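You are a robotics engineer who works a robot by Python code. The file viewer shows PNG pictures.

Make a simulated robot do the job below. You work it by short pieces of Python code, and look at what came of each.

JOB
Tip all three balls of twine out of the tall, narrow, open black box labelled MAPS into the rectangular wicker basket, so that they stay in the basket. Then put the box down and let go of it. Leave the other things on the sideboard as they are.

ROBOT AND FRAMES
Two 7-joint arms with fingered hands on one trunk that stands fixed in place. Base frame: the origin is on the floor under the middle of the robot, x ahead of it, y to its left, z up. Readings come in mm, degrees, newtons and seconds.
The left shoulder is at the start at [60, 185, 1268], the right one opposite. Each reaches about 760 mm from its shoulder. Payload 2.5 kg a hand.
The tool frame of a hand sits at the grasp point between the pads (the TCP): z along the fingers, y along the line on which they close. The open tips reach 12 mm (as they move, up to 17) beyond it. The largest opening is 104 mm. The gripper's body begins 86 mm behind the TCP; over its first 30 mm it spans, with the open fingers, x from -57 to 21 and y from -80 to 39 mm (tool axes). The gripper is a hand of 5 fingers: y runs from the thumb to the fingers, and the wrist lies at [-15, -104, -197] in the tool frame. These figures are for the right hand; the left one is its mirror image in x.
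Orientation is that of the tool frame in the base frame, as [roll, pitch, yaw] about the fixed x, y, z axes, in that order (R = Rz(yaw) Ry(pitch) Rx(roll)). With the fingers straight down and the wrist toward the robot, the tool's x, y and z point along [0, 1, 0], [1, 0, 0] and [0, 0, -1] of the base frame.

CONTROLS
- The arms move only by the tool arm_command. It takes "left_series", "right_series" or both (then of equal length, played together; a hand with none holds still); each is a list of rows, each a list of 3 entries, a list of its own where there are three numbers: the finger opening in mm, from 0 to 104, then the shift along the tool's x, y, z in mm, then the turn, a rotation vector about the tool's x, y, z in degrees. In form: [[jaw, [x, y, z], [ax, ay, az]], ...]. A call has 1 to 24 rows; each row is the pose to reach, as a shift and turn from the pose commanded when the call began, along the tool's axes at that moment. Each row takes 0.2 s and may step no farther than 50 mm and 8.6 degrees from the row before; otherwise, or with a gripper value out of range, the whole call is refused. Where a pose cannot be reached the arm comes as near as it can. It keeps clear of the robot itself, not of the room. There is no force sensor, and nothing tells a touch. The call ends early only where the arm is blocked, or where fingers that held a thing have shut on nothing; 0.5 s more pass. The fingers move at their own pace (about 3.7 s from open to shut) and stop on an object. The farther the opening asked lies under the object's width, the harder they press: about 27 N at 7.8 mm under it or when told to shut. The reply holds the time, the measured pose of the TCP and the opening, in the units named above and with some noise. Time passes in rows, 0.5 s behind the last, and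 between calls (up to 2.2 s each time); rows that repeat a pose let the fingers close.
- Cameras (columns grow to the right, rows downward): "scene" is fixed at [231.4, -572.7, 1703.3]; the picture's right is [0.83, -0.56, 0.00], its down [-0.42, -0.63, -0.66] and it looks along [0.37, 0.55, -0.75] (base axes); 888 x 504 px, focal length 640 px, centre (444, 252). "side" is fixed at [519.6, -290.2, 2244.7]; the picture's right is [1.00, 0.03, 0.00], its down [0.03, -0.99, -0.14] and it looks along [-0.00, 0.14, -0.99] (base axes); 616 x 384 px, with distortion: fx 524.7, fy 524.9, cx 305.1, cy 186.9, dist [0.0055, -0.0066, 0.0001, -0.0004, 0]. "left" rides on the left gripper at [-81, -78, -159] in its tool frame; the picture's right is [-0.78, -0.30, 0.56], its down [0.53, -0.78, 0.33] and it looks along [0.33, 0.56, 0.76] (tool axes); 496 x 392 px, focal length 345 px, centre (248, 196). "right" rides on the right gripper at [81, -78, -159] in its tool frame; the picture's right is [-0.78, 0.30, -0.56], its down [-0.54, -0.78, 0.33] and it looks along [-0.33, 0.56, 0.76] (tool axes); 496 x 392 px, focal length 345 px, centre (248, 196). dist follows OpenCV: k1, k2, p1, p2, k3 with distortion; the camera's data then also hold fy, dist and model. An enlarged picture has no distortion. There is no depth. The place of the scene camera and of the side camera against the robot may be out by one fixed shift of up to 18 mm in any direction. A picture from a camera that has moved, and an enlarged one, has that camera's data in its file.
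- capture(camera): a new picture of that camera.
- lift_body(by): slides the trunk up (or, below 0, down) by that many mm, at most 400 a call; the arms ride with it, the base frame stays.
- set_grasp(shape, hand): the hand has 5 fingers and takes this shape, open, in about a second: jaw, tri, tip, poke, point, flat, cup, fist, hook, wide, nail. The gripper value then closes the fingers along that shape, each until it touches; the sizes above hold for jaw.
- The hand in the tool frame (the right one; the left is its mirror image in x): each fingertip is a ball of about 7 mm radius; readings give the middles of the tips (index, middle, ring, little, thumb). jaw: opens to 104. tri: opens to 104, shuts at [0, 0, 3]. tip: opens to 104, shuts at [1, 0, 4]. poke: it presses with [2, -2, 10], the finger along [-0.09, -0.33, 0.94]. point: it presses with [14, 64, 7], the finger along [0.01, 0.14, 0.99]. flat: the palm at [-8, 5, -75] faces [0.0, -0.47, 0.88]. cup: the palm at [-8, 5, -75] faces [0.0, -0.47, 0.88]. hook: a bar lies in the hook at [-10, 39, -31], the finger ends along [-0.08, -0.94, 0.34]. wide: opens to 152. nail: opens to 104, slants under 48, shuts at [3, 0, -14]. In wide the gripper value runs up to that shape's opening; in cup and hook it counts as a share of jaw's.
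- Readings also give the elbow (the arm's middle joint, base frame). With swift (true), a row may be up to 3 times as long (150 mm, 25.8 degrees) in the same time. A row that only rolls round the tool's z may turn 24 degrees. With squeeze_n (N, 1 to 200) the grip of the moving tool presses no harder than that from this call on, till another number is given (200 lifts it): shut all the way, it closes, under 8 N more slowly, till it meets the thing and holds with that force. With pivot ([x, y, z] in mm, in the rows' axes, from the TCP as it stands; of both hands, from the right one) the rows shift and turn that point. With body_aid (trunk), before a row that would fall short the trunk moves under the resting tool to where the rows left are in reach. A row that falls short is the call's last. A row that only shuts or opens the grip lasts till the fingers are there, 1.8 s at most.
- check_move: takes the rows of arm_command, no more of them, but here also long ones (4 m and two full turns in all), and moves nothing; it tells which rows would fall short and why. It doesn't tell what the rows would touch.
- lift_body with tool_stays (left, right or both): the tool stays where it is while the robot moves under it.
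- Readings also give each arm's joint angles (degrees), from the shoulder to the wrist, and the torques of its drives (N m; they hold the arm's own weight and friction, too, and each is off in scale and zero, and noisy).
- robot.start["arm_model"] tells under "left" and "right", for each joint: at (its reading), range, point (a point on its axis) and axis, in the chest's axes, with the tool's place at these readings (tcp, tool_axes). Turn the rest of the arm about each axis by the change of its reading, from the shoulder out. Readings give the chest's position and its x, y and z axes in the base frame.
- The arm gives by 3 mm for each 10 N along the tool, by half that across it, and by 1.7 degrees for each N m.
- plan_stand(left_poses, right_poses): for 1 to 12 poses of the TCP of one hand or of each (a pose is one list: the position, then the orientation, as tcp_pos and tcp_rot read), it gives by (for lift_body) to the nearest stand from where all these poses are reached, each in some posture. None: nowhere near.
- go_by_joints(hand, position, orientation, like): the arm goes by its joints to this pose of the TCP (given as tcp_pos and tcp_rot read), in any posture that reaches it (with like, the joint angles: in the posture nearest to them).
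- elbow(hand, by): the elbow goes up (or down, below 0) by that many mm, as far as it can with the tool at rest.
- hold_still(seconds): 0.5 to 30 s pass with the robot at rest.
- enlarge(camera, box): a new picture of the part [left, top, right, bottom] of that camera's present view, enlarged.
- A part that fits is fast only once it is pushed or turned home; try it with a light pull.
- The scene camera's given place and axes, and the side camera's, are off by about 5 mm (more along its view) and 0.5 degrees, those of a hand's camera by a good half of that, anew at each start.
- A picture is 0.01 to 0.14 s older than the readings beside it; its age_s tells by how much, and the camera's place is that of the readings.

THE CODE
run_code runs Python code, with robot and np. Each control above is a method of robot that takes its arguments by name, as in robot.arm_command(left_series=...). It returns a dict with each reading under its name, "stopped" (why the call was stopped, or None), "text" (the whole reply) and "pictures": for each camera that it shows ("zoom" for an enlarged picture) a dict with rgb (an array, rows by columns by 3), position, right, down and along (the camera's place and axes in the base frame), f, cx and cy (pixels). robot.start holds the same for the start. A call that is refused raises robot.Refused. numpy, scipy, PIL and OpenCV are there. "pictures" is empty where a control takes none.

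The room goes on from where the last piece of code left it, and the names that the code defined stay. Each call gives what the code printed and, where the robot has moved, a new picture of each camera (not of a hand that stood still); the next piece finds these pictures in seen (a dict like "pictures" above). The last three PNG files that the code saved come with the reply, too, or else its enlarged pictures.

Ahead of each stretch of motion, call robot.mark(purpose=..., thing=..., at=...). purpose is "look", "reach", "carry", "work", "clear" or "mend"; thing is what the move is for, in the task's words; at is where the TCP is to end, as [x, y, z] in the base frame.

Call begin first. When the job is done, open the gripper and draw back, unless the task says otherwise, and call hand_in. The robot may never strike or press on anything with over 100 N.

Request:
begin()

```text
The code runs in /workdir/runs/start0.
clock: 0.0
left_tcp_pos: [528.5, 54.3, 1210.6]
left_tcp_rot: [180.0, 0.0, 90.1]
left_gripper_width: 103.6
left_shape: jaw
left_fingertips: [[-5.7, 58.2, 2.4], [11.5, 59.7, 3.9], [28.0, 60.8, 0.3], [43.2, 57.5, -18.8], [0.4, -58.6, 2.1]]
left_joint angles: [100.7, 25.6, -75.3, 88.5, 66.4, -91.9, 59.6]
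left_joint torques: [8.05, -0.19, 4.74, -0.54, -0.9, 0.27, 0.05]
left_elbow: [307.4, 284.1, 1319.4]
right_tcp_pos: [271.2, -271.0, 1279.6]
right_tcp_rot: [-179.9, -0.1, 90.1]
right_gripper_width: 103.7
right_shape: jaw
right_fingertips: [[6.4, 57.4, 3.0], [-11.1, 59.3, 4.2], [-29.1, 58.9, 0.2], [-43.1, 57.0, -18.9], [-0.5, -59.6, 2.4]]
right_joint angles: [47.2, 103.6, 9.6, 131.1, -66.6, 95.8, -137.8]
right_joint torques: [2.19, 4.05, 2.44, -2.38, -0.52, -0.63, 0.05]
right_elbow: [25.1, -446.7, 1326.5]
trunk travel left (down, up): [-663.0, 277.0]
chest position: [-0.4, -0.3, 1267.7]
chest axes: [[1.0, 0.0, 0.0], [0.0, 1.0, 0.0], [0.0, 0.0, 1.0]]
at 0 s; pictures: scene, right, left, side
```

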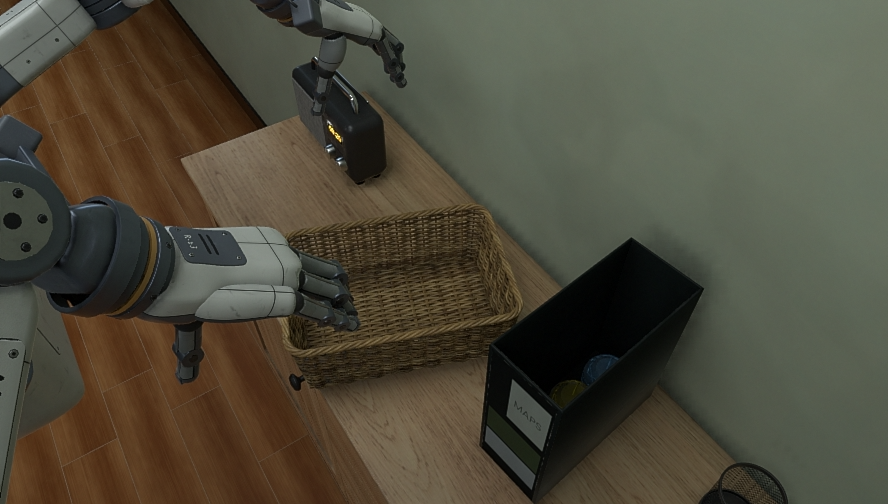

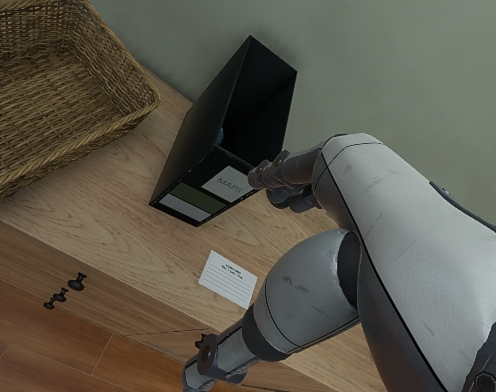

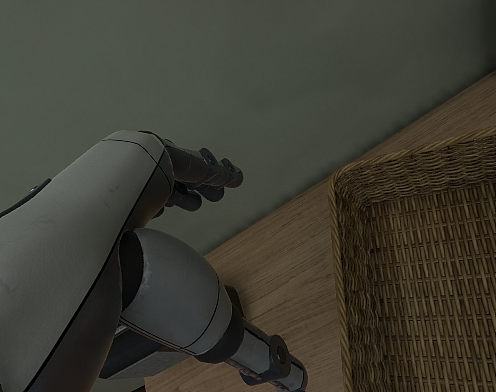

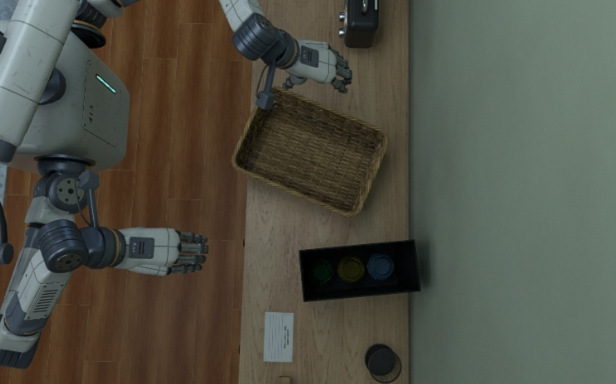

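```python
import pickle, os
from PIL import Image
S=robot.start
print(S.keys())
print(S['arm_model'])
for k,p in S['pictures'].items():
    print(k,{a:b for a,b in p.items() if a!='rgb'})
z1=robot.enlarge(camera='side',box=[280,215,440,325])
z2=robot.enlarge(camera='scene',box=[450,220,730,504])
z3=robot.enlarge(camera='side',box=[215,70,415,230])
for z in (z1,z2,z3):
    p=z['pictures']['zoom']; print(p['rgb'].shape,{a:b for a,b in p.items() if a!='rgb'})
```

```text
dict_keys(['stopped', 'text', 'clock', 'left_tcp_pos', 'left_tcp_rot', 'left_gripper_width', 'left_shape', 'left_fingertips', 'left_joint angles', 'left_joint torques', 'left_elbow', 'right_tcp_pos', 'right_tcp_rot', 'right_gripper_width', 'right_shape', 'right_fingertips', 'right_joint angles', 'right_joint torques', 'right_elbow', 'trunk travel left (down, up)', 'chest position', 'chest axes', 'pictures', 'arm_model'])
{'left': {'at': [100.69, 25.55, -75.25, 88.53, 66.37, -91.93, 59.59], 'range': [[-66.0, 170.0], [-23.0, 147.0], [-147.0, 147.0], [2.0, 144.0], [-164.0, 164.0], [-115.0, 115.0], [-172.0, 172.0]], 'point': [[60.0, 126.2, 0.0], [60.0, 185.0, 0.0], [131.8, 219.9, 13.6], [306.6, 284.0, 51.8], [356.2, 221.4, 82.5], [424.3, 69.2, 141.2], [457.4, 69.2, 97.3]], 'axis': [[0.0, -1.0, 0.0], [-0.1856, 0.0, 0.9826], [-0.8865, -0.4313, -0.1674], [0.2874, -0.2297, -0.9299], [-0.3853, 0.8611, -0.3318], [-0.6882, -0.5076, -0.5183], [-0.6014, -0.0004, 0.7989]], 'slides': [False, False, False, False, False, False, False], 'tcp': [528.7, 54.2, -56.1], 'tool_axes': [[-0.0016, 1.0, -0.0008], [1.0, 0.0016, -0.0005], [-0.0005, -0.0008, -1.0]]}, 'right': {'at': [47.24, 103.58, 9.61, 131.12, -66.64, 95.76, -137.78], 'range': [[-66.0, 170.0], [-23.0, 147.0], [-147.0, 147.0], [2.0, 144.0], [-164.0, 164.0], [-115.0, 115.0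], [-172.0, 172.0]], 'point': [[60.0, -126.2, 0.0], [60.0, -185.0, 0.0], [46.0, -263.7, 12.9], [24.5, -446.7, 59.7], [73.0, -405.2, 116.6], [166.3, -286.9, 209.2], [199.4, -286.9, 165.3]], 'axis': [[0.0, -1.0, 0.0], [-0.6789, 0.0, -0.7342], [-0.1724, -0.9721, 0.1594], [-0.817, 0.2314, 0.5281], [0.5279, 0.6688, 0.5235], [-0.537, 0.7404, -0.4043], [0.6018, 0.0003, -0.7987]], 'slides': [False, False, False, False, False, False, False], 'tcp': [270.8, -271.9, 11.9], 'tool_axes': [[-0.0005, 1.0, 0.0], [1.0, 0.0005, -0.0001], [-0.0001, 0.0, -1.0]]}}
scene {'position': array([ 231.4, -572.7, 1703.3]), 'right': array([ 0.831 , -0.5562,  0.    ]), 'down': array([-0.4185, -0.6253, -0.6587]), 'along': array([ 0.3664,  0.5474, -0.7524]), 'f': 640.4, 'cx': 444.0, 'cy': 252.0, 'age_s': 0.087}
right {'position': array([ 192.7, -191. , 1439. ]), 'right': array([ 0.2973, -0.7757,  0.5568]), 'down': array([-0.7767, -0.5356, -0.3315]), 'along': array([ 0.5553, -0.3339, -0.7617]), 'f': 344.8, 'cx': 248.0, 'cy': 196.0, 'age_s': 0.073}
left {'position': array([ 450. ,  -26. , 1370.9]), 'right': array([-0.2943, -0.778 , -0.5551]), 'down': array([-0.7786,  0.532 , -0.3329]), 'along': array([ 0.5544,  0.3342, -0.7623]), 'f': 344.8, 'cx': 248.0, 'cy': 196.0, 'age_s': 0.081}
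side {'position': array([ 519.6, -290.2, 2244.7]), 'right': array([0.9996, 0.0278, 0.    ]), 'down': array([ 0.0275, -0.9899, -0.1391]), 'along': array([-0.0039,  0.1391, -0.9903]), 'f': 524.7, 'cx': 305.1, 'cy': 186.9, 'fy': 524.9, 'dist': array([ 0.0055, -0.0066,  0.0001, -0.0004,  0.    ]), 'model': 'radial', 'age_s': 0.102}
(385, 616, 3) {'position': array([ 519.6, -290.2, 2244.7]), 'right': array([0.9996, 0.0278, 0.    ]), 'down': array([ 0.0275, -0.9899, -0.1391]), 'along': array([-0.0039,  0.1391, -0.9903]), 'f': 1838.1, 'cx': 115.6, 'cy': -98.4, 'age_s': 0.102}
(504, 888, 3) {'position': array([ 231.4, -572.7, 1703.3]), 'right': array([ 0.831 , -0.5562,  0.    ]), 'down': array([-0.4185, -0.6253, -0.6587]), 'along': array([ 0.3664,  0.5474, -0.7524]), 'f': 1136.5, 'cx': 184.9, 'cy': 56.8, 'age_s': 0.087}
(385, 616, 3) {'position': array([ 519.6, -290.2, 2244.7]), 'right': array([0.9996, 0.0278, 0.    ]), 'down': array([ 0.0275, -0.9899, -0.1391]), 'along': array([-0.0039,  0.1391, -0.9903]), 'f': 1262.8, 'cx': 284.0, 'cy': 281.1, 'age_s': 0.102}
at 0 s; pictures: 002_zoom.png, 003_zoom.png, 004_zoom.png
```

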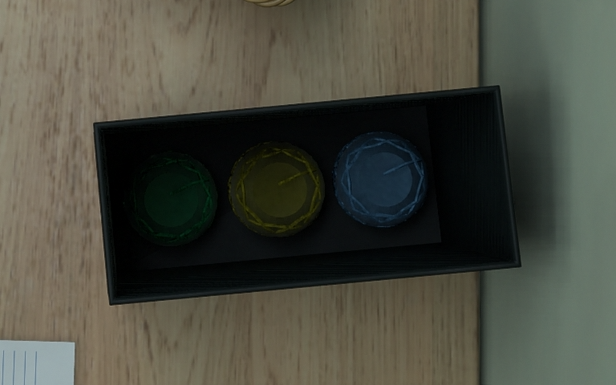

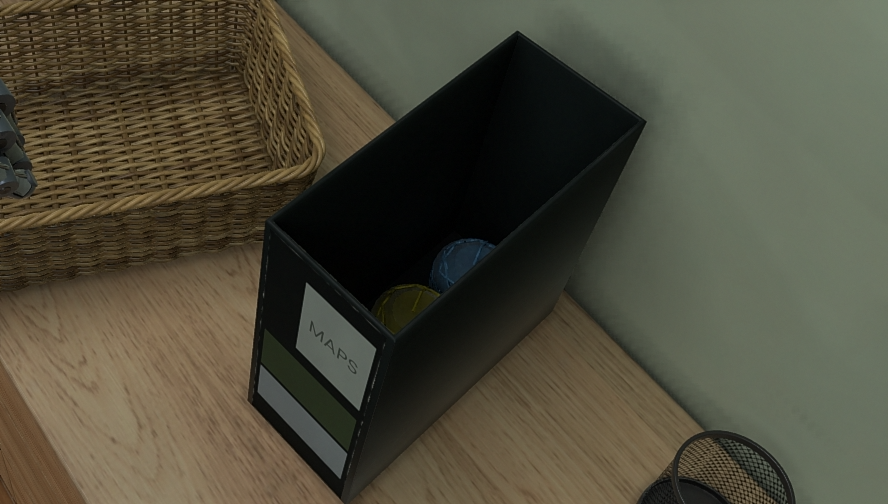

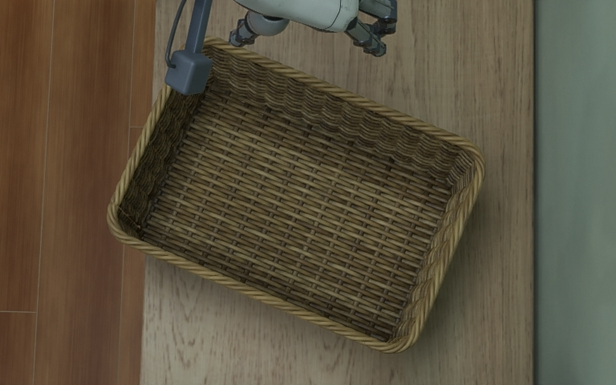

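```python
from scipy.spatial.transform import Rotation as Rot
np.set_printoptions(precision=1,suppress=True,linewidth=150)
def ray(p,u,v):
    d=np.array(p['along'])+np.array(p['right'])*(u-p['cx'])/p['f']+np.array(p['down'])*(v-p['cy'])/p.get('fy',p['f'])
    return np.array(p['position'],float),d/np.linalg.norm(d)
def tri(*obs):
    A=np.zeros((3,3));b=np.zeros(3);rs=[ray(*o) for o in obs]
    for o,d in rs:
        M=np.eye(3)-np.outer(d,d);A+=M;b+=M@o
    x=np.linalg.solve(A,b)
    return x,[round(float(np.linalg.norm(np.cross(x-o,d))),1) for o,d in rs]
def onz(p,u,v,z):
    o,d=ray(p,u,v);return o+d*(z-o[2])/d[2]
def proj(p,X):
    r=np.array(X,float)-p['position'];z=r@p['along']
    return np.array([p['cx']+p['f']*(r@p['right'])/z,p['cy']+p.get('fy',p['f'])*(r@p['down'])/z])
a=z1['pictures']['zoom'];b=z2['pictures']['zoom'];c=z3['pictures']['zoom']
P=S['pictures']
zr=robot.enlarge(camera='right',box=[110,20,370,240])
r=zr['pictures']['zoom']
print('near-left',tri((a,94,123),(b,267,220)))
print('near-right',tri((a,109,305),(b,396,341)))
print('far-left',tri((a,499,86),(b,518,31)))
print('far-right',tri((a,521,266),(b,646,121)))
print('far-left R',tri((a,499,86),(b,518,31),(P['right'],250,35)))
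print('far-right R',tri((a,521,266),(b,646,121),(P['right'],297,71)))
print('bottom near-left',tri((b,249,400),(P['right'],149,204)))
print('bottom near-right',tri((b,344,501),(P['right'],195,226)))
zs=robot.enlarge(camera='scene',box=[250,180,560,410])
zl=robot.enlarge(camera='side',box=[220,270,430,384])
```

```text
near-left (array([ 503.6, -266. , 1077.7]), [2.3, 2.3])
near-right (array([ 516.6, -378. , 1077.9]), [2.1, 2.1])
far-left (array([ 759.5, -235.5, 1076.4]), [2.2, 2.2])
far-right (array([ 773.3, -346.9, 1075.8]), [2.3, 2.3])
far-left R (array([ 758.6, -238.5, 1072.9]), [3.3, 5.8, 7.9])
far-right R (array([ 772.2, -349.5, 1072.9]), [3.0, 5.2, 6.7])
bottom near-left (array([ 493.7, -271.9,  825.4]), [2.5, 2.5])
bottom near-right (array([ 509.2, -376. ,  816.8]), [2.4, 2.4])
at 0 s; pictures: 005_zoom.png, 006_zoom.png, 007_zoom.png
```

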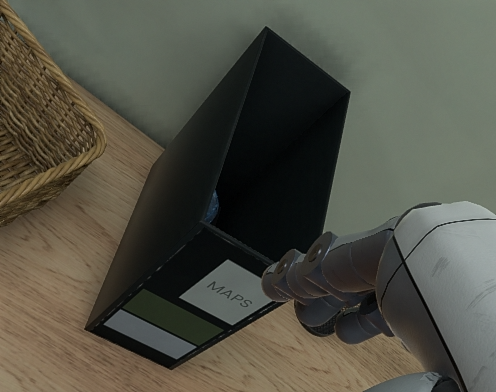

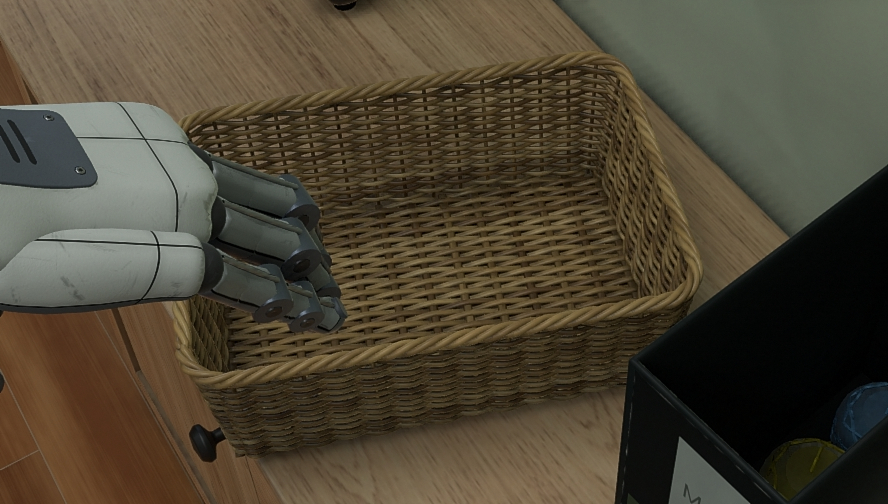

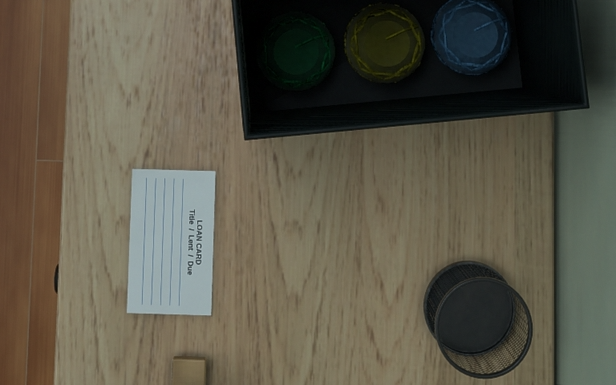

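```python
s=zs['pictures']['zoom'];l=zl['pictures']['zoom']
print('basket far-right',tri((c,405,346),(s,695,285)))
print('basket far-left',tri((c,478,152),(s,617,61)))
print('basket near-right',tri((c,115,230),(s,198,375)))
print('basket near-left',onz(c,205,42,930), onz(s,185,122,930))
# card corners: side zoom and right camera
for u,v in [((132,169),(198,283)),((216,171),(212,250))]:
    print('card',tri((l,*u),(P['right'],*v)))
print('box from right cam',[onz(r,*q,1076) for q in [(267,26),(351,92),(199,221)]])
for zt in (810,820,830):
    print(zt,'scene',[onz(b,*q,zt) for q in [(249,400),(344,502),(553,310)]],'right',[onz(r,*q,zt) for q in [(84,328),(171,370)]])
print('edge front',onz(l,68,10,820),onz(l,55,380,820),onz(c,156,5,820),'back',onz(l,555,380,820),onz(c,534,5,820))
print('balls',[onz(a,*q,870) for q in [(170,198),(277,189),(381,180),(229,189),(325,189)]])
print('pen cup',onz(l,483,328,920))
h1=robot.enlarge(camera='scene',box=[250,0,450,130])
h2=robot.enlarge(camera='scene',box=[130,200,380,400])
h3=robot.enlarge(camera='side',box=[30,160,230,300])
```

```text
basket far-right (array([ 640.9, -168.2,  927. ]), [2.7, 2.7])
basket far-left (array([719.3,  37.8, 929. ]), [2.4, 2.4])
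basket near-right (array([330.4, -54.6, 938. ]), [5.6, 5.6])
basket near-left [421.9 152.8 930. ] [413.3 163.1 930. ]
card (array([ 413.2, -433.3,  800. ]), [4.3, 4.3])
card (array([ 490.2, -433.6,  799.8]), [4.8, 4.8])
box from right cam [array([ 748. , -244.7, 1076. ]), array([ 760.4, -354.3, 1076. ]), array([ 495.6, -272.8, 1076. ])]
810 scene [array([ 500.8, -265.5,  810. ]), array([ 513.2, -374.1,  810. ]), array([ 770.2, -346.2,  810. ])] right [array([ 497.2, -273. ,  810. ]), array([ 508.9, -383.5,  810. ])]
820 scene [array([ 497.8, -268.9,  820. ]), array([ 510.1, -376.4,  820. ]), array([ 764.2, -348.8,  820. ])] right [array([ 492.4, -271.6,  820. ]), array([ 503.9, -380.5,  820. ])]
830 scene [array([ 494.8, -272.3,  830. ]), array([ 506.9, -378.6,  830. ]), array([ 758.1, -351.3,  830. ])] right [array([ 487.6, -270.3,  830. ]), array([ 498.8, -377.4,  830. ])]
edge front [ 352.9 -287.1  820. ] [ 355.8 -612.7  820. ] [354.5 233.3 820. ] back [ 799.5 -600.3  820. ] [798.6 245.7 820. ]
balls [array([ 560.5, -316.9,  870. ]), array([ 639.4, -308.2,  870. ]), array([ 716.1, -299.5,  870. ]), array([ 603.9, -309.2,  870. ]), array([ 674.8, -307.2,  870. ])]
pen cup [ 720.1 -538.8  920. ]
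at 0 s; pictures: 008_zoom.png, 009_zoom.png, 010_zoom.png
```

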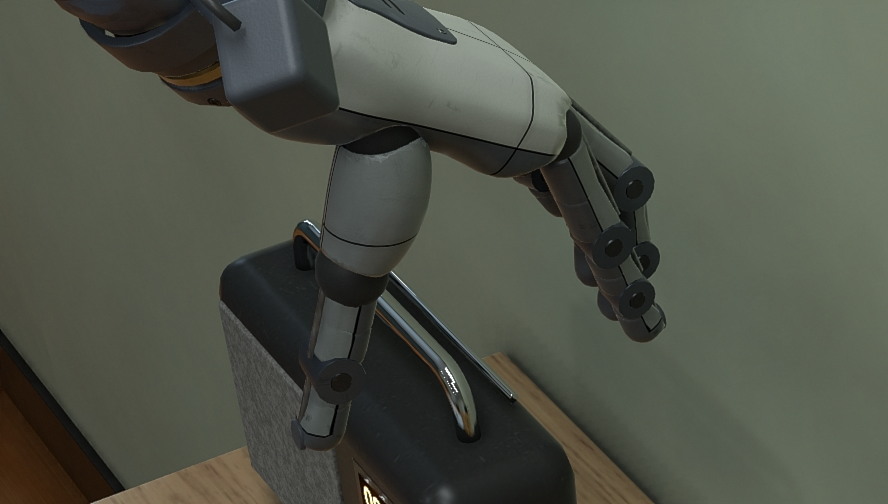

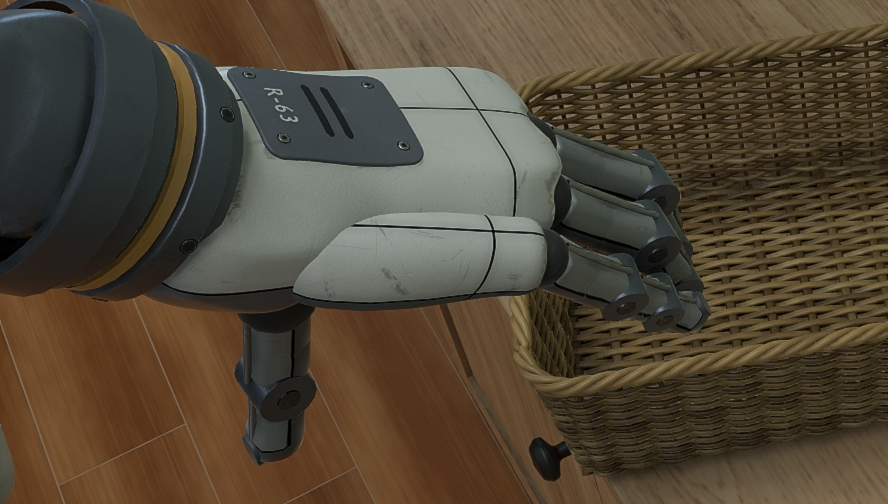

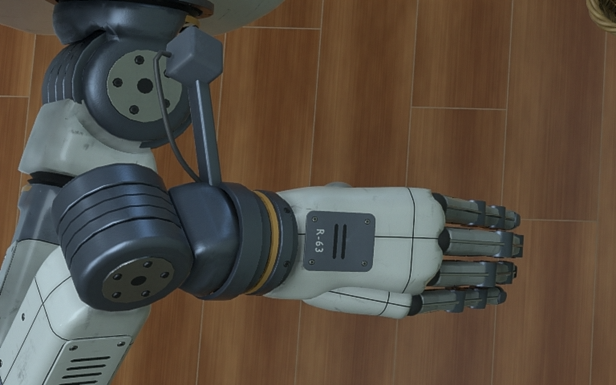

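```python
import cv2
def Rm(rpy): return Rot.from_euler('xyz',rpy,degrees=True).as_matrix()
def tips(st,h):
    R=Rm(st[h+'_tcp_rot']);return np.array(st[h+'_tcp_pos'])+np.array(st[h+'_fingertips'])@R.T
H1,H2,H3=[h['pictures']['zoom'] for h in (h1,h2,h3)]
def draw(p,pts,name,gain=1.5):
    im=np.clip(p['rgb'].astype(float)*gain,0,255).astype(np.uint8).copy()
    for X in pts:
        u,v=proj(p,X);cv2.circle(im,(int(round(u)),int(round(v))),3,(255,0,0),-1)
    Image.fromarray(im).save(name)
draw(H1,tips(S,'left'),'a1.png');draw(H2,tips(S,'right'),'a2.png');draw(H3,tips(S,'right'),'a3.png')
AM=S['arm_model']
def fk(q,h='right',full=False):
    m=AM[h];R=np.eye(3);t=np.zeros(3);pts=[]
    for i in range(7):
        p=np.array(m['point'][i]);ax=np.array(m['axis'][i]);ax/=np.linalg.norm(ax)
        pts.append(R@p+t)
        Ri=Rot.from_rotvec(ax*np.radians(q[i]-m['at'][i])).as_matrix()
        t=t+R@(p-Ri@p);R=R@Ri
    T=np.array(m['tool_axes']).T
    if full: return R@np.array(m['tcp'])+t,R@T,np.array(pts)
    return R@np.array(m['tcp'])+t,R@T
print(fk(S['right_joint angles'],full=True))
print(fk([0,0,0,0,0,0,0],full=True))
```

```text
(array([ 270.6, -272. ,   11.7]), array([[-0.,  1., -0.],
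       [ 1.,  0., -0.],
       [-0., -0., -1.]]), array([[  60. , -126.2,    0. ],
       [  60. , -185. ,    0. ],
       [  46. , -263.7,   12.9],
       [  24.5, -446.7,   59.8],
       [  73. , -405.2,  116.7],
       [ 166.5, -287. ,  209.2],
       [ 199.5, -287. ,  165.2]]))
(array([  24.7, -169.9, -750.5]), array([[-0. ,  0.8, -0.6],
       [ 1. ,  0. ,  0. ],
       [ 0. , -0.6, -0.8]]), array([[  60. , -126.2,    0. ],
       [  60. , -185. ,    0. ],
       [  60. , -185. ,  -81. ],
       [  80. , -184.9, -270. ],
       [  60. , -185. , -353.2],
       [  60. , -185. , -530. ],
       [  60. , -184.9, -585. ]]))
at 0 s; pictures: a1.png, a2.png, a3.png
```

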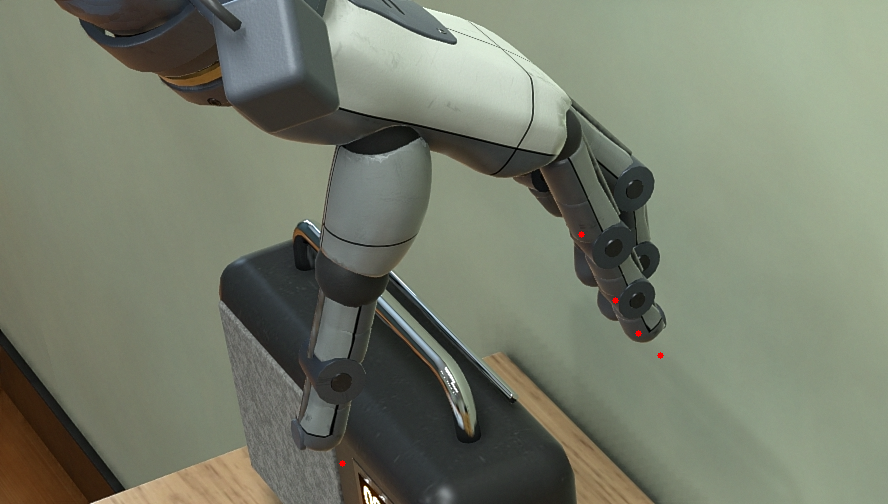

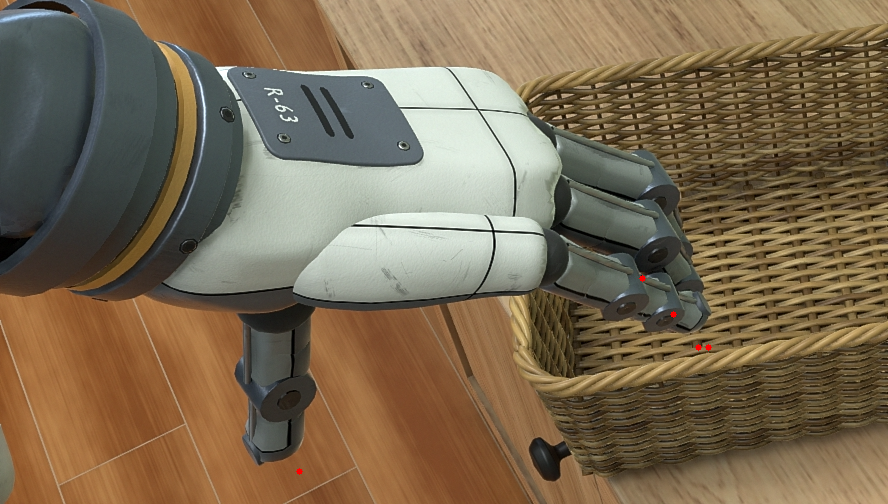

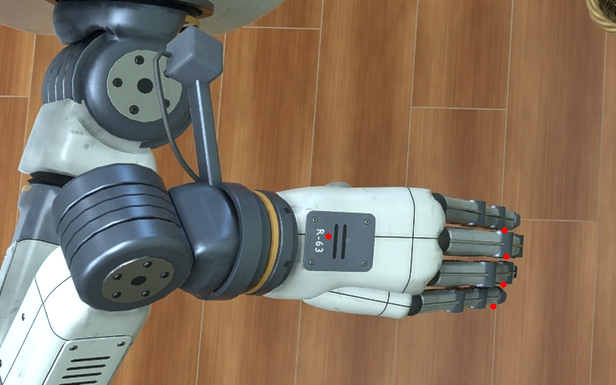

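```python
from scipy.optimize import least_squares
def adj(p,dp,dr):
    R=Rot.from_rotvec(np.radians(dr)).as_matrix();q=dict(p)
    q['position']=p['position']+dp
    for k in('right','down','along'):q[k]=R@p[k]
    return q
def boxpt(B,i,j,k):
    x,y,yaw,L,W,H,z0=B;u=np.array([np.cos(np.radians(yaw)),np.sin(np.radians(yaw)),0]);v=np.array([-u[1],u[0],0])
    return np.array([x,y,z0])+u*L*i+v*W/2*j+np.array([0,0,H*k])
tl=tips(S,'left');tr=tips(S,'right')
def cams(x):
    sh=x[7:10]
    return (lambda p:adj(p,sh+x[10:13],x[13:16])),(lambda p:adj(p,sh+x[16:19],x[19:22])),(lambda p:adj(p,x[22:25],x[25:28]))
def res(x):
    B=x[:7];sc,sd,rc=cams(x);o=[]
    for p,ob,sg in[(sd(a),[((0,1,1),94,123),((0,-1,1),109,305),((1,1,1),499,86),((1,-1,1),521,266)],1),
                (sc(b),[((0,1,1),267,220),((0,-1,1),396,341),((1,1,1),518,31),((1,-1,1),646,121),((0,1,0),249,400),((0,-1,0),344,502),((1,-1,0),553,310)],1),
                (rc(r),[((1,1,1),267,26),((1,-1,1),351,92),((0,1,1),198,222),((0,1,0),84,328),((0,-1,0),171,370)],1)]:
        for k,u,v in ob:o+=list((proj(p,boxpt(B,*k))-(u,v))/sg)
    o+=list((proj(sc(H1),tl[4])-(321,429))/4)+list((proj(sc(H1),tl[0])-(641,321))/4)
    o+=list((proj(sc(H2),tr[4])-(274,440))/4)+list((proj(sc(H2),tr[3])-(687,313))/4)
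    o+=list((proj(sd(H3),tr[0])-(510,218))/2)+list((proj(sd(H3),tr[3])-(496,295))/2)
    o+=list(x[7:10]/10)+list(x[10:13]/4)+list(x[13:16]/.35)+list(x[16:19]/4)+list(x[19:22]/.35)+list(x[22:25]/2.5)+list(x[25:28]/.25)
    return np.array(o)
x0=np.r_[505,-330,7,258,112,265,805,np.zeros(21)]
F=least_squares(res,x0);print(F.x,F.cost);B=F.x[:7];sc,sd,rc=cams(F.x)
print('basket FR',tri((sd(c),405,346),(sc(s),695,285)),'FL',tri((sd(c),478,152),(sc(s),617,61)))
for n,q in dict(right1=(150,252),right2=(370,343),left1=(235,52),left2=(455,140),near1=(116,205),near2=(163,100),far1=(478,180),far2=(417,325)).items():print(n,onz(sd(c),*q,922))
print('card',tri((sd(l),132,169),(rc(P['right']),198,283)))
# left hand profile in its tool frame (plane through index / thumb)
Rl=Rm(S['left_tcp_rot']);pl=np.array(S['left_tcp_pos'])
def ontool(p,u,v,R,t,x):
    o,d=ray(p,u,v);o=R.T@(o-t);d=R.T@d;return o+d*(x-o[0])/d[0]
for n,q,x in[('DIP',(637,299),-14),('PIP',(613,247),-14),('MCP',(560,140),-8),('palm',(500,175),-12),('thumb IP',(341,383),-10),('thumb MCP',(352,275),0),('thenar',(431,185),0)]:print(n,ontool(sc(H1),*q,Rl,pl,x))
```

```text
[ 507.8 -330.6    6.6  256.4  111.7  266.5  806.5   -1.5   -7.1   -8.1    1.5   -0.1   -0.5   -0.1   -0.1   -0.1   -1.7   -1.    -0.8    0.     0.
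   -0.1    2.5   -1.4    1.3   -0.1    0.     0.1] 11.281025959275965
basket FR (array([ 638.6, -178.1,  923.3]), [0.0, 0.0]) FL (array([717.4,  27.3, 924.2]), [5.2, 5.2])
right1 [368.8 -85.5 922. ]
right2 [ 602.2 -175.7  922. ]
left1 [451.5 135.2 922. ]
left2 [689.3  43.9 922. ]
near1 [330.7 -36.  922. ]
near2 [376.   79.9 922. ]
far1 [714.1   0.9 922. ]
far2 [ 651.  -155.6  922. ]
card (array([ 412. , -435.8,  807.4]), [0.7, 0.7])
DIP [-14.   52.6 -13.2]
PIP [-14.   44.9 -35.5]
MCP [ -8.   31.9 -74.7]
palm [-12.    8.1 -72.5]
thumb IP [-10.  -53.4 -19.5]
thumb MCP [  0.  -40.  -48.3]
thenar [  0.   -9.8 -69.1]
at 0 s; pictures: none, as the robot has not moved
```

```python
q1=robot.enlarge(camera='side',box=[300,0,430,80])['pictures']['zoom']
q2=robot.enlarge(camera='scene',box=[270,45,420,195])['pictures']['zoom']
R0=Rm([180,0,90])
def RT(T,psi,phi=0): return Rot.from_euler('z',psi,degrees=True).as_matrix()@Rot.from_euler('y',T,degrees=True).as_matrix()@Rot.from_euler('z',phi,degrees=True).as_matrix()@R0
def rpy(R): return Rot.from_matrix(R).as_euler('xyz',degrees=True)
rng=np.array(AM['right']['range'])
def ik(p,R,q0,cz):
    def f(q):
        pp,RR=fk(q);return np.r_[pp+[0,0,cz]-p,Rot.from_matrix(RR@R.T).as_rotvec()*300,(q-q0)*0.02,((q-rng.mean(1))/(rng[:,1]-rng[:,0])*2)**3*0.8]
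    o=least_squares(f,np.clip(q0,rng[:,0]+.1,rng[:,1]-.1),bounds=(rng[:,0],rng[:,1]));return o.x,np.linalg.norm(o.fun[:6])
q=np.array(S['right_joint angles'])
keys=[((508,-319,1110),0,6.6,1268),((508,-319,1011),0,6.6,1268),((508,-319,1160),0,6.6,1418),((490,-280,1240),15,-20,1418),((480,-180,1280),35,-55,1418),((490,-20,1280),55,-80,1418),((500,130,1240),75,-90,1418),((500,135,1200),95,-90,1418),((500,70,1200),110,-90,1418),((500,0,1190),130,-90,1418)]
for p,T,ps,cz in keys:
    q,e=ik(np.array(p),RT(T,ps),q,cz);print(p,T,ps,q,round(e,1),fk(q,full=True)[2][3]+[0,0,cz])
def row(p0,Rc,p,R,g): return [float(g),[float(v) for v in Rc.T@(np.array(p)-p0)],[float(v) for v in Rot.from_matrix(Rc.T@R).as_rotvec(degrees=True)]]
pr=np.array(S['right_tcp_pos']);Rr=Rm(S['right_tcp_rot'])
print(robot.check_move(right_series=[row(pr,Rr,np.array(p)-[0,0,cz-1268],RT(T,ps),50) for p,T,ps,cz in keys],left_series=[row(pl,Rl,(290,330,1270),Rl,104)]*len(keys))['text'])
```

```text
(508, -319, 1110) 0 6.6 [  53.7   62.2  -32.6   96.3 -114.4   79.3 -165.4] 0.0 [ 179.  -418.9 1201.5]
(508, -319, 1011) 0 6.6 [  42.4   64.4  -40.    95.5 -118.3   61.2 -163.1] 0.0 [ 158.  -422.8 1183.5]
(508, -319, 1160) 0 6.6 [  44.8   65.5  -43.7   95.4 -117.4   59.6 -162.3] 0.0 [ 158.  -424.9 1339.6]
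(490, -280, 1240) 15 -20 [  69.2   54.4  -52.4   93.9 -118.9   96.9 -130.8] 0.0 [ 223.2 -395.4 1369. ]
(480, -180, 1280) 35 -55 [  83.6   39.1  -61.4   79.7 -102.1  113.1  -88.5] 0.0 [ 280.4 -341.5 1402.8]
(490, -20, 1280) 55 -80 [ 81.4  25.6 -62.3  76.3 -89.4  99.9 -49.9] 0.0 [ 309.8 -285.6 1389.7]
(500, 130, 1240) 75 -90 [ 70.4  12.  -63.2  72.1 -92.8  73.8 -38.1] 0.0 [ 315.3 -223.6 1336.7]
(500, 135, 1200) 95 -90 [ 54.   13.8 -55.8  69.1 -84.3  59.7 -58.7] 0.0 [ 281.9 -233.4 1270.7]
(500, 70, 1200) 110 -90 [ 43.3  19.2 -43.7  66.3 -69.5  64.1 -79.7] 0.0 [ 248.5 -260.7 1239. ]
(500, 0, 1190) 130 -90 [  39.1   15.6  -31.9   43.4  -53.    81.9 -105.1] 0.0 [ 239.  -247.4 1224.7]
right hand would fall short: row 6, 7, 8, 9, 10 (row 6: joint 1, 2 at its end (1 is at the shoulder); short by 72.0 mm and 14.0 degrees; another posture of the arm reaches the last pose; with body_aid the robot looks for a place from which the rows are in reach)
left fingertips at the last pose, as now bent (base frame): [[348.0, 324.0, 1268.0], [349.0, 341.0, 1267.0], [350.0, 358.0, 1271.0], [347.0, 373.0, 1290.0], [231.0, 330.0, 1269.0]]
right fingertips at the last pose, as now bent (base frame): [[506.0, 38.0, 997.0], [489.0, 39.0, 997.0], [472.0, 36.0, 995.0], [457.0, 20.0, 984.0], [500.0, -38.0, 1087.0]]
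at 0 s; pictures: scene, side, 011_zoom.png, 012_zoom.png
```

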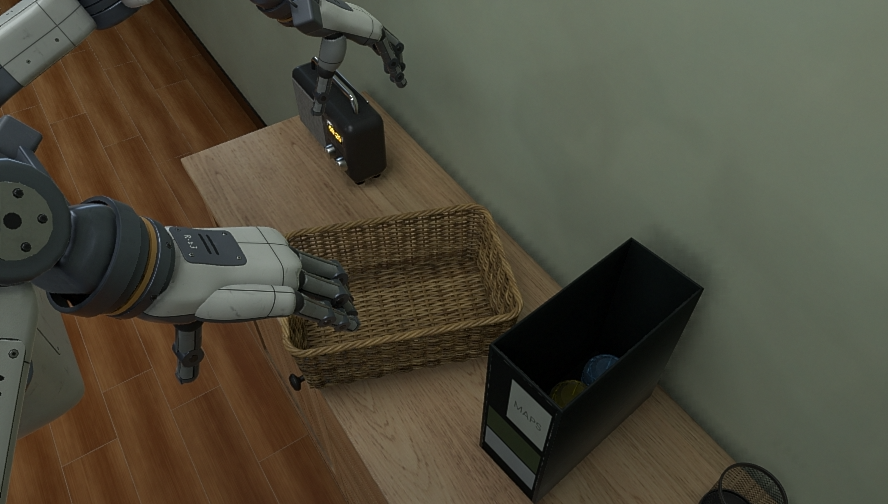

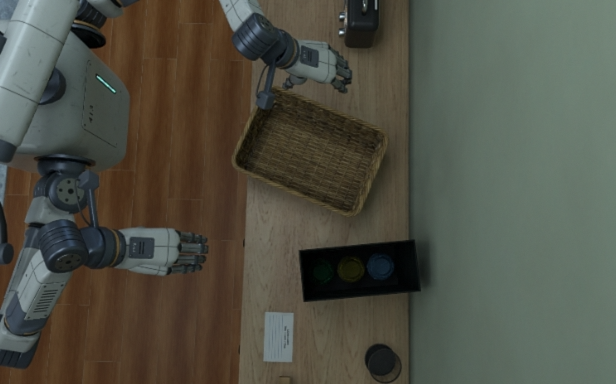

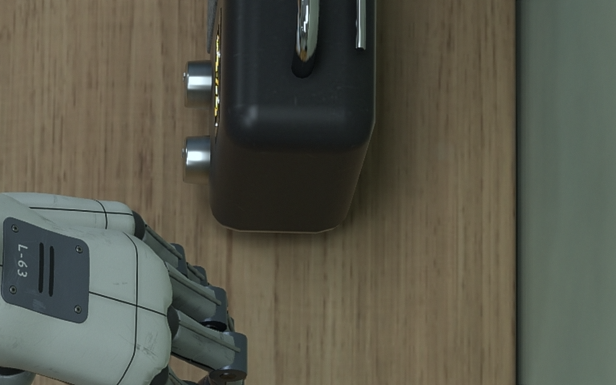

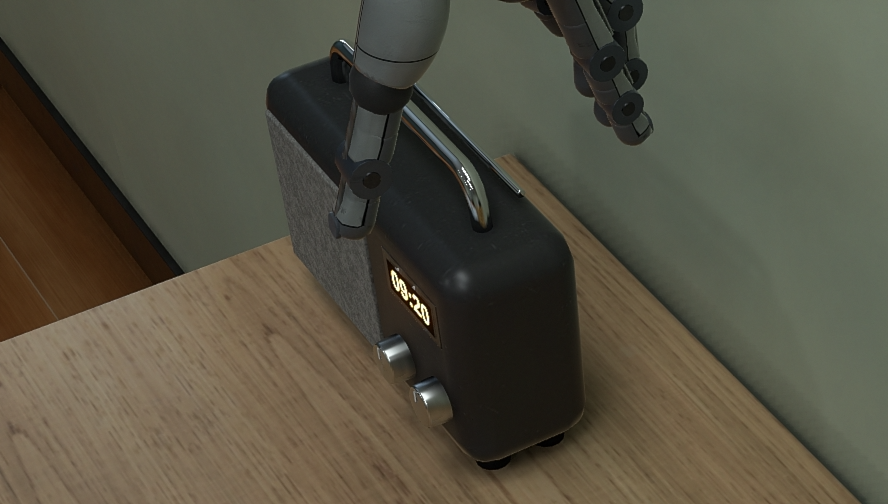

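```python
print('handle foot',tri((sd(q1),304,66),(sc(q2),482,226)),'knob',tri((sd(q1),186,80),(sc(q2),388,362)),'foot',onz(sd(q1),215,228,816))
from scipy.interpolate import PchipInterpolator
L,W,H,Z0=B[3:7]
D=62;OFF=11
# box surface points in tool frame
g=[]
for i in np.linspace(0,1,17):
  for j in np.linspace(-1,1,7):
    for k in np.linspace(0,1,17):
      if i in(0,1) or abs(j)==1 or k==1: g.append([j*W/2-OFF,i*L-2,-D+k*H])
BP=np.array(g);LIP=np.array([-OFF,L-2,-D])
bc=np.array([522.4,-18.1]);bu=np.array([.934,-.358]);bv=np.array([.358,.934])
def sagR(s): return Rot.from_euler('x',s,degrees=True).as_matrix()
def clear(p,R,s):
    X=p+(BP@sagR(s).T)@R.T
    u=(X[:,:2]-bc)@bu;v=(X[:,:2]-bc)@bv
    du=np.abs(u)-172.5;dv=np.abs(v)-118
    d2=np.where((du<0)&(dv<0),-np.maximum(du,dv),np.hypot(np.maximum(du,0),np.maximum(dv,0)))
    bk=np.hypot(d2,np.maximum(X[:,2]-923,0)).min()-7
    def bx(lo,hi): return np.linalg.norm(np.maximum(np.maximum(np.array(lo)-X,X-np.array(hi)),0),axis=1).min()
    return np.array([bk,800-X[:,0].max(),X[:,2].min()-Z0,bx((580,290,800),(700,560,1010)),bx((670,-600,800),(770,-500,920))])
def mkpath(keys,n):
    K=np.array(keys,float);t=K[:,0];f=PchipInterpolator(t,K[:,1:])
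    return [(v[:3],RT(v[3],v[4]),v[3]) for v in f(np.linspace(t[0],t[-1],n+1)[1:])]
def atlip(t,lip,T,ps): return [t,*(np.array(lip)-RT(T,ps)@LIP),T,ps]
def test(keys,up,n=21,show=False):
    path=mkpath(keys,n)
    pre=[((508,-319,1110),RT(0,6.6)),((508,-319,1011),RT(0,6.6))]
    rows=[row(pr,Rr,p,R,50) for p,R in pre]+[row(pr,Rr,p-[0,0,up],R,50) for p,R,T in path]
    t=robot.check_move(right_series=rows,left_series=[row(pl,Rl,(290,330,1270),Rl,104)]*len(rows))['text']
    print(up,t.split('\n')[0])
    if show:
        for p,R,T in path:print(p,round(T),p+R@LIP,np.minimum(clear(p,R,12 if T<55 else 0),clear(p,R,0 if T<35 else -8)))
for psi in(-90,-105):
  for up in(100,180,260):
    keys=[[0,508,-319,1011+up,0,6.6],[1,470,-230,1275,20,-35],[2,470,-60,1285,45,psi+15],atlip(3,(510,50,1000),75,psi),atlip(3.6,(510,60,950),95,psi),atlip(4.6,(510,60,935),130,psi)]
    test(keys,up,show=(up==180 and psi==-90))
```

```text
handle foot (array([651.4, 338.8, 956.2]), [0.4, 0.4]) knob (array([594.4, 375.8, 858.5]), [1.7, 1.7]) foot [614.3 304.2 816. ]
100 right hand would fall short: row 11, 12, 13, 14, 15, 16, 17, 18, 19, 20, 21, 22, 23 (row 11: joint 1, 2 at its end (1 is at the shoulder); short by 23.0 mm and 4.0 degrees; another posture of the arm reaches the last pose; with body_aid the robot looks for a place from which the rows are in reach)
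180 right hand would fall short: row 11, 12, 13, 14, 15, 16, 17, 18, 19, 20, 21, 22, 23 (row 11: joint 1, 2 at its end (1 is at the shoulder); short by 21.0 mm and 4.0 degrees; the last pose is in reach with the trunk moved by -150.0 mm; with body_aid the robot looks for a place from which the rows are in reach)
[ 495.7 -306.  1216.8] 4 [ 753.  -328.9 1261.1] [ 80.5  40.9 143.7 554.4 122.4]
[ 484.6 -288.6 1240. ] 8 [ 737.5 -352.8 1265.2] [ 89.3  51.1 153.8 541.5 123.5]
[ 475.9 -267.8 1258.8] 13 [ 716.5 -371.5 1263.8] [ 92.3  63.5 160.4 517.3 131.2]
[ 470.8 -244.2 1271.4] 17 [ 691.8 -384.2 1255. ] [ 90.6  80.3 162.  485.1 153.3]
[ 470.  -218.2 1276.6] 22 [ 664.3 -389.8 1238.2] [ 78.5 100.6 158.1 446.5 190.1]
[ 470.  -186.3 1280. ] 27 [ 628.9 -385.4 1218.4] [ 55.4 129.  154.1 400.3 237.7]
[ 470.  -149.2 1282.6] 33 [ 588.7 -366.7 1197.3] [ 29.8 163.5 151.7 350.9 281.2]
[ 470.  -108.4 1284.3] 38 [ 550.2 -332.7 1175. ] [ 28.1 193.3 151.4 304.5 308. ]
[ 470.   -65.6 1285. ] 44 [ 520.3 -285.8 1152. ] [ 39.7 221.6 153.3 261.  338. ]
[ 474.8  -12.9 1281. ] 50 [ 503.6 -221.4 1124.8] [ 38.  237.9 151.9 203.3 374. ]
[ 488.7   54.4 1268.9] 57 [ 499.1 -137.  1090.2] [ 18.1 242.9 136.3 144.1 414.9]
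[ 505.1  119.5 1253.1] 63 [ 502.3  -50.3 1053.4] [ -2.4 240.6 121.   65.7 468.2]
[ 517.8  164.9 1237.7] 70 [ 508.1   20.2 1019.4] [ 29.9 235.8 110.8  18.5 517.5]
[ 521.  174. 1227.] 77 [510.   56.9 992.8] [ 36.4 234.2 109.9  14.2 543.4]
[ 521.   150.3 1219.3] 84 [510.   63.5 972.3] [ 30.2 234.2 117.3  14.2 544.2]
[ 521.   114.1 1212.2] 92 [510.   59.9 956. ] [ 23.9 234.2 130.5  14.2 537. ]
[ 521.    82.2 1204.3] 99 [510.   61.8 943.2] [ 18.7 234.2 136.7  14.2 536.6]
[ 521.    50.1 1196. ] 107 [510.   64.2 934.5] [ 12.5 234.2 128.   14.2 534.1]
[ 521.    16.5 1187.5] 114 [510.   65.2 930.2] [ 10.6 234.2 119.4  15.2 519.6]
[ 521.   -18.9 1178.7] 122 [510.   64.  930.4] [ 13.6 234.2 114.8  30.7 494. ]
[ 521.   -56.  1169.7] 130 [510.  60. 935.] [ 21.7 234.2 114.6  66.1 459.3]
260 right hand would fall short: row 10, 11, 12, 13, 14, 15, 16, 17, 18, 19, 20, 21, 22, 23 (row 10: joint 1, 2 at its end (1 is at the shoulder); short by 32.0 mm and 8.0 degrees; the last pose is in reach with the trunk moved by -250.0 mm; with body_aid the robot looks for a place from which the rows are in reach)
100 right hand would fall short: row 12, 13, 14, 15, 16, 17, 18, 19, 20, 21, 22, 23 (row 12: joint 1, 2 at its end (1 is at the shoulder); short by 45.0 mm and 6.0 degrees; another posture of the arm reaches the last pose; with body_aid the robot looks for a place from which the rows are in reach)
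180 right hand would fall short: row 12, 13, 14, 15, 16, 17, 18, 19, 20, 21, 22, 23 (row 12: joint 1, 2 at its end (1 is at the shoulder); short by 45.0 mm and 6.0 degrees; another posture of the arm reaches the last pose; with body_aid the robot looks for a place from which the rows are in reach)
260 right hand would fall short: row 10, 11, 12, 13, 14, 15, 16, 17, 18, 19, 20, 21, 22, 23 (row 10: joint 1, 2 at its end (1 is at the shoulder); short by 21.0 mm and 7.0 degrees; the last pose is in reach with the trunk moved by -100.0 mm; with body_aid the robot looks for a place from which the rows are in reach)
at 0 s; pictures: scene, side
```

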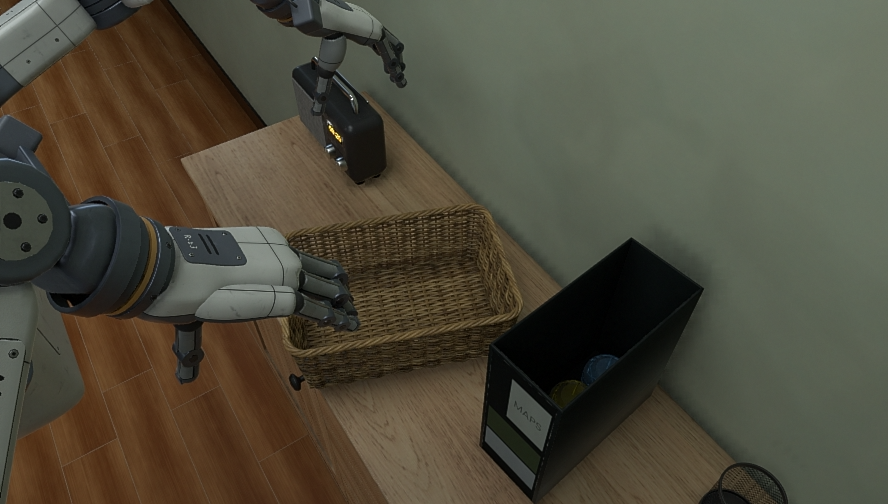

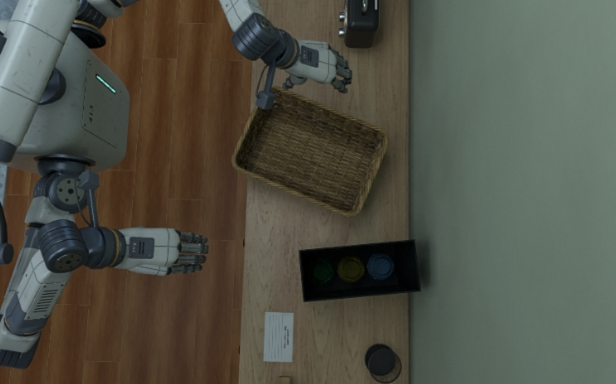

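```python
def jac(q):
    p,R=fk(q);J=np.zeros((6,7))
    for i in range(7):
        d=np.array(q,float);d[i]+=.1;p2,R2=fk(d)
        J[:3,i]=(p2-p)/1000/np.radians(.1);J[3:,i]=Rot.from_matrix(R2@R.T).as_rotvec()/np.radians(.1)
    return p,R,J
def dls(q,p,R,cz):
    q=np.array(q,float)
    for it in range(25):
        pp,RR,J=jac(q);e=np.r_[(p-pp-[0,0,cz])/1000,Rot.from_matrix(R@RR.T).as_rotvec()]
        if np.linalg.norm(e)<5e-4:break
        dq=J.T@np.linalg.solve(J@J.T+1e-3*np.eye(6),e);dq*=min(1,.1/np.abs(dq).max())
        q=np.clip(q+np.degrees(dq),rng[:,0],rng[:,1])
    return q,np.linalg.norm(e)*1000
psi=-90;up=180
keys=[[0,508,-319,1011+up,0,6.6],[1,470,-230,1275,20,-35],[2,470,-60,1285,45,psi+15],atlip(3,(510,50,1000),75,psi),atlip(3.6,(510,60,950),95,psi),atlip(4.6,(510,60,935),130,psi)]
Ppre=np.array([508,-319,1125.]);Rg=RT(0,6.6)
qpre,_=ik(Ppre,Rg,np.array([58,60,-42,96,-108,82,-158.]),1268)
for q in (np.array(S['right_joint angles']),qpre):
    q,e=dls(q,Ppre,Rg,1268);print('pre',q);q,e=dls(q,np.array([508,-319,1011]),Rg,1268);print('grasp',q)
    for i,(p,R,T) in enumerate(mkpath(keys,21)):
        q,e=dls(q,p,R,1268+up)
        if i%2==0:print(round(T),q,round(e))
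for t in np.linspace(0,1,7):
    p,R=fk(np.array(S['right_joint angles'])*(1-t)+qpre*t);print(p+[0,0,1268],rpy(R))
```

```text
pre [ -34.8  121.5   25.7   95.9  -76.8   39.5 -161.2]
grasp [ -51.2  125.1   20.4   95.4  -92.1   19.6 -146.3]
4 [ -44.6  129.    18.9  100.5  -95.2   29.4 -130. ] 0
13 [ -39.8  138.3   22.8  102.1  -82.1   46.7 -114.1] 0
22 [ -43.1  147.    29.2   95.   -66.1   58.8 -102.3] 0
33 [-54.9 147.   47.7  87.4 -62.9  73.2 -81. ] 11
44 [-66.  147.   65.3  84.6 -62.5  76.6 -59.3] 42
57 [-66.  147.   65.1  80.5 -53.7  61.  -47.9] 282
70 [-66.  147.   62.5  78.5 -45.4  39.9 -45.6] 505
84 [-66.  147.   57.9  80.  -20.   28.8 -74.3] 482
99 [ -66.   147.    49.    78.6   19.9   36.  -119.8] 462
114 [ -66.   147.    30.    71.1   51.3   62.9 -148.5] 536
130 [ -66.   147.    19.1   62.8   62.9   90.4 -159.7] 722
pre [  63.1   65.6  -43.2   95.7 -109.8   77.2 -163.7]
grasp [  47.7   66.6  -47.8   95.5 -116.3   58.2 -161.4]
4 [  52.5   64.9  -47.7  100.5 -121.    71.7 -147.3] 0
13 [  63.    55.5  -48.4  102.1 -122.7   97.7 -125.5] 0
22 [  69.    43.5  -48.8   95.  -120.5  113.6 -105.3] 0
33 [  76.    35.8  -56.5   87.3 -108.3  115.   -77.8] 2
44 [  73.2   26.7  -52.5   84.5 -103.3  112.9  -54.9] 0
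57 [  69.8   12.   -52.2   74.7 -106.   100.2  -42.8] 0
70 [  66.4   -3.4  -51.8   54.9 -109.7   80.9  -45.1] 0
84 [  56.     2.2  -45.6   58.7 -103.7   72.3  -55.4] 0
99 [ 45.5  10.4 -35.2  58.9 -90.1  71.9 -74.5] 0
114 [ 42.8  11.4 -25.2  41.3 -76.   80.7 -98.4] 0
130 [  51.1   10.2  -18.3    6.1  -68.2   99.5 -122.7] 27
[ 270.6 -272.  1279.7] [-179.9    0.    90. ]
[ 312.5 -286.4 1276.5] [177.9  -5.   90.9]
[ 355.5 -301.  1262.6] [176.7  -8.1  91.4]
[ 398.1 -312.6 1238.3] [176.4  -9.3  91.9]
[ 438.6 -319.6 1205.2] [177.   -8.3  92.7]
[ 475.5 -321.4 1166.3] [178.2  -5.2  94.1]
[ 508. -319. 1125.] [180.    0.   96.6]
at 0 s; pictures: none, as the robot has not moved
```

```python
robot.mark(purpose='reach',thing='black box labelled MAPS',at=[508,-319,1125])
st=robot.go_by_joints(hand='right',position=[508,-319,1125],orientation=[180,0,96.6],like=[float(v) for v in qpre])
print(st['text'])
```

```text
clock: 2.1
left_tcp_pos: [528.5, 54.2, 1210.7]
left_tcp_rot: [180.0, 0.0, 90.1]
left_gripper_width: 103.6
left_shape: jaw
left_fingertips: [[-5.7, 58.2, 2.4], [11.5, 59.7, 3.9], [28.0, 60.8, 0.3], [43.2, 57.5, -18.8], [0.4, -58.6, 2.1]]
left_joint angles: [100.9, 25.6, -75.6, 88.6, 66.6, -91.7, 59.7]
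left_joint torques: [7.81, 0.28, 4.71, -0.46, -0.89, 0.29, 0.04]
left_elbow: [309.0, 282.8, 1322.6]
right_tcp_pos: [508.0, -318.2, 1124.8]
right_tcp_rot: [-179.9, -0.3, 96.9]
right_gripper_width: 103.8
right_shape: jaw
right_fingertips: [[6.4, 57.4, 3.0], [-11.1, 59.3, 4.2], [-29.1, 58.9, 0.2], [-43.1, 57.0, -18.9], [-0.5, -59.6, 2.4]]
right_joint angles: [63.0, 65.2, -42.8, 95.3, -109.7, 77.4, -164.3]
right_joint torques: [9.21, 3.13, 4.76, 1.38, -0.28, -0.9, 0.04]
right_elbow: [175.8, -423.9, 1223.6]
trunk travel left (down, up): [-663.0, 277.0]
chest position: [-0.4, -0.3, 1268.2]
chest axes: [[1.0, 0.0, 0.0], [0.0, 1.0, 0.0], [0.0, 0.0, 1.0]]
at 2 s; pictures: scene, right, side
```

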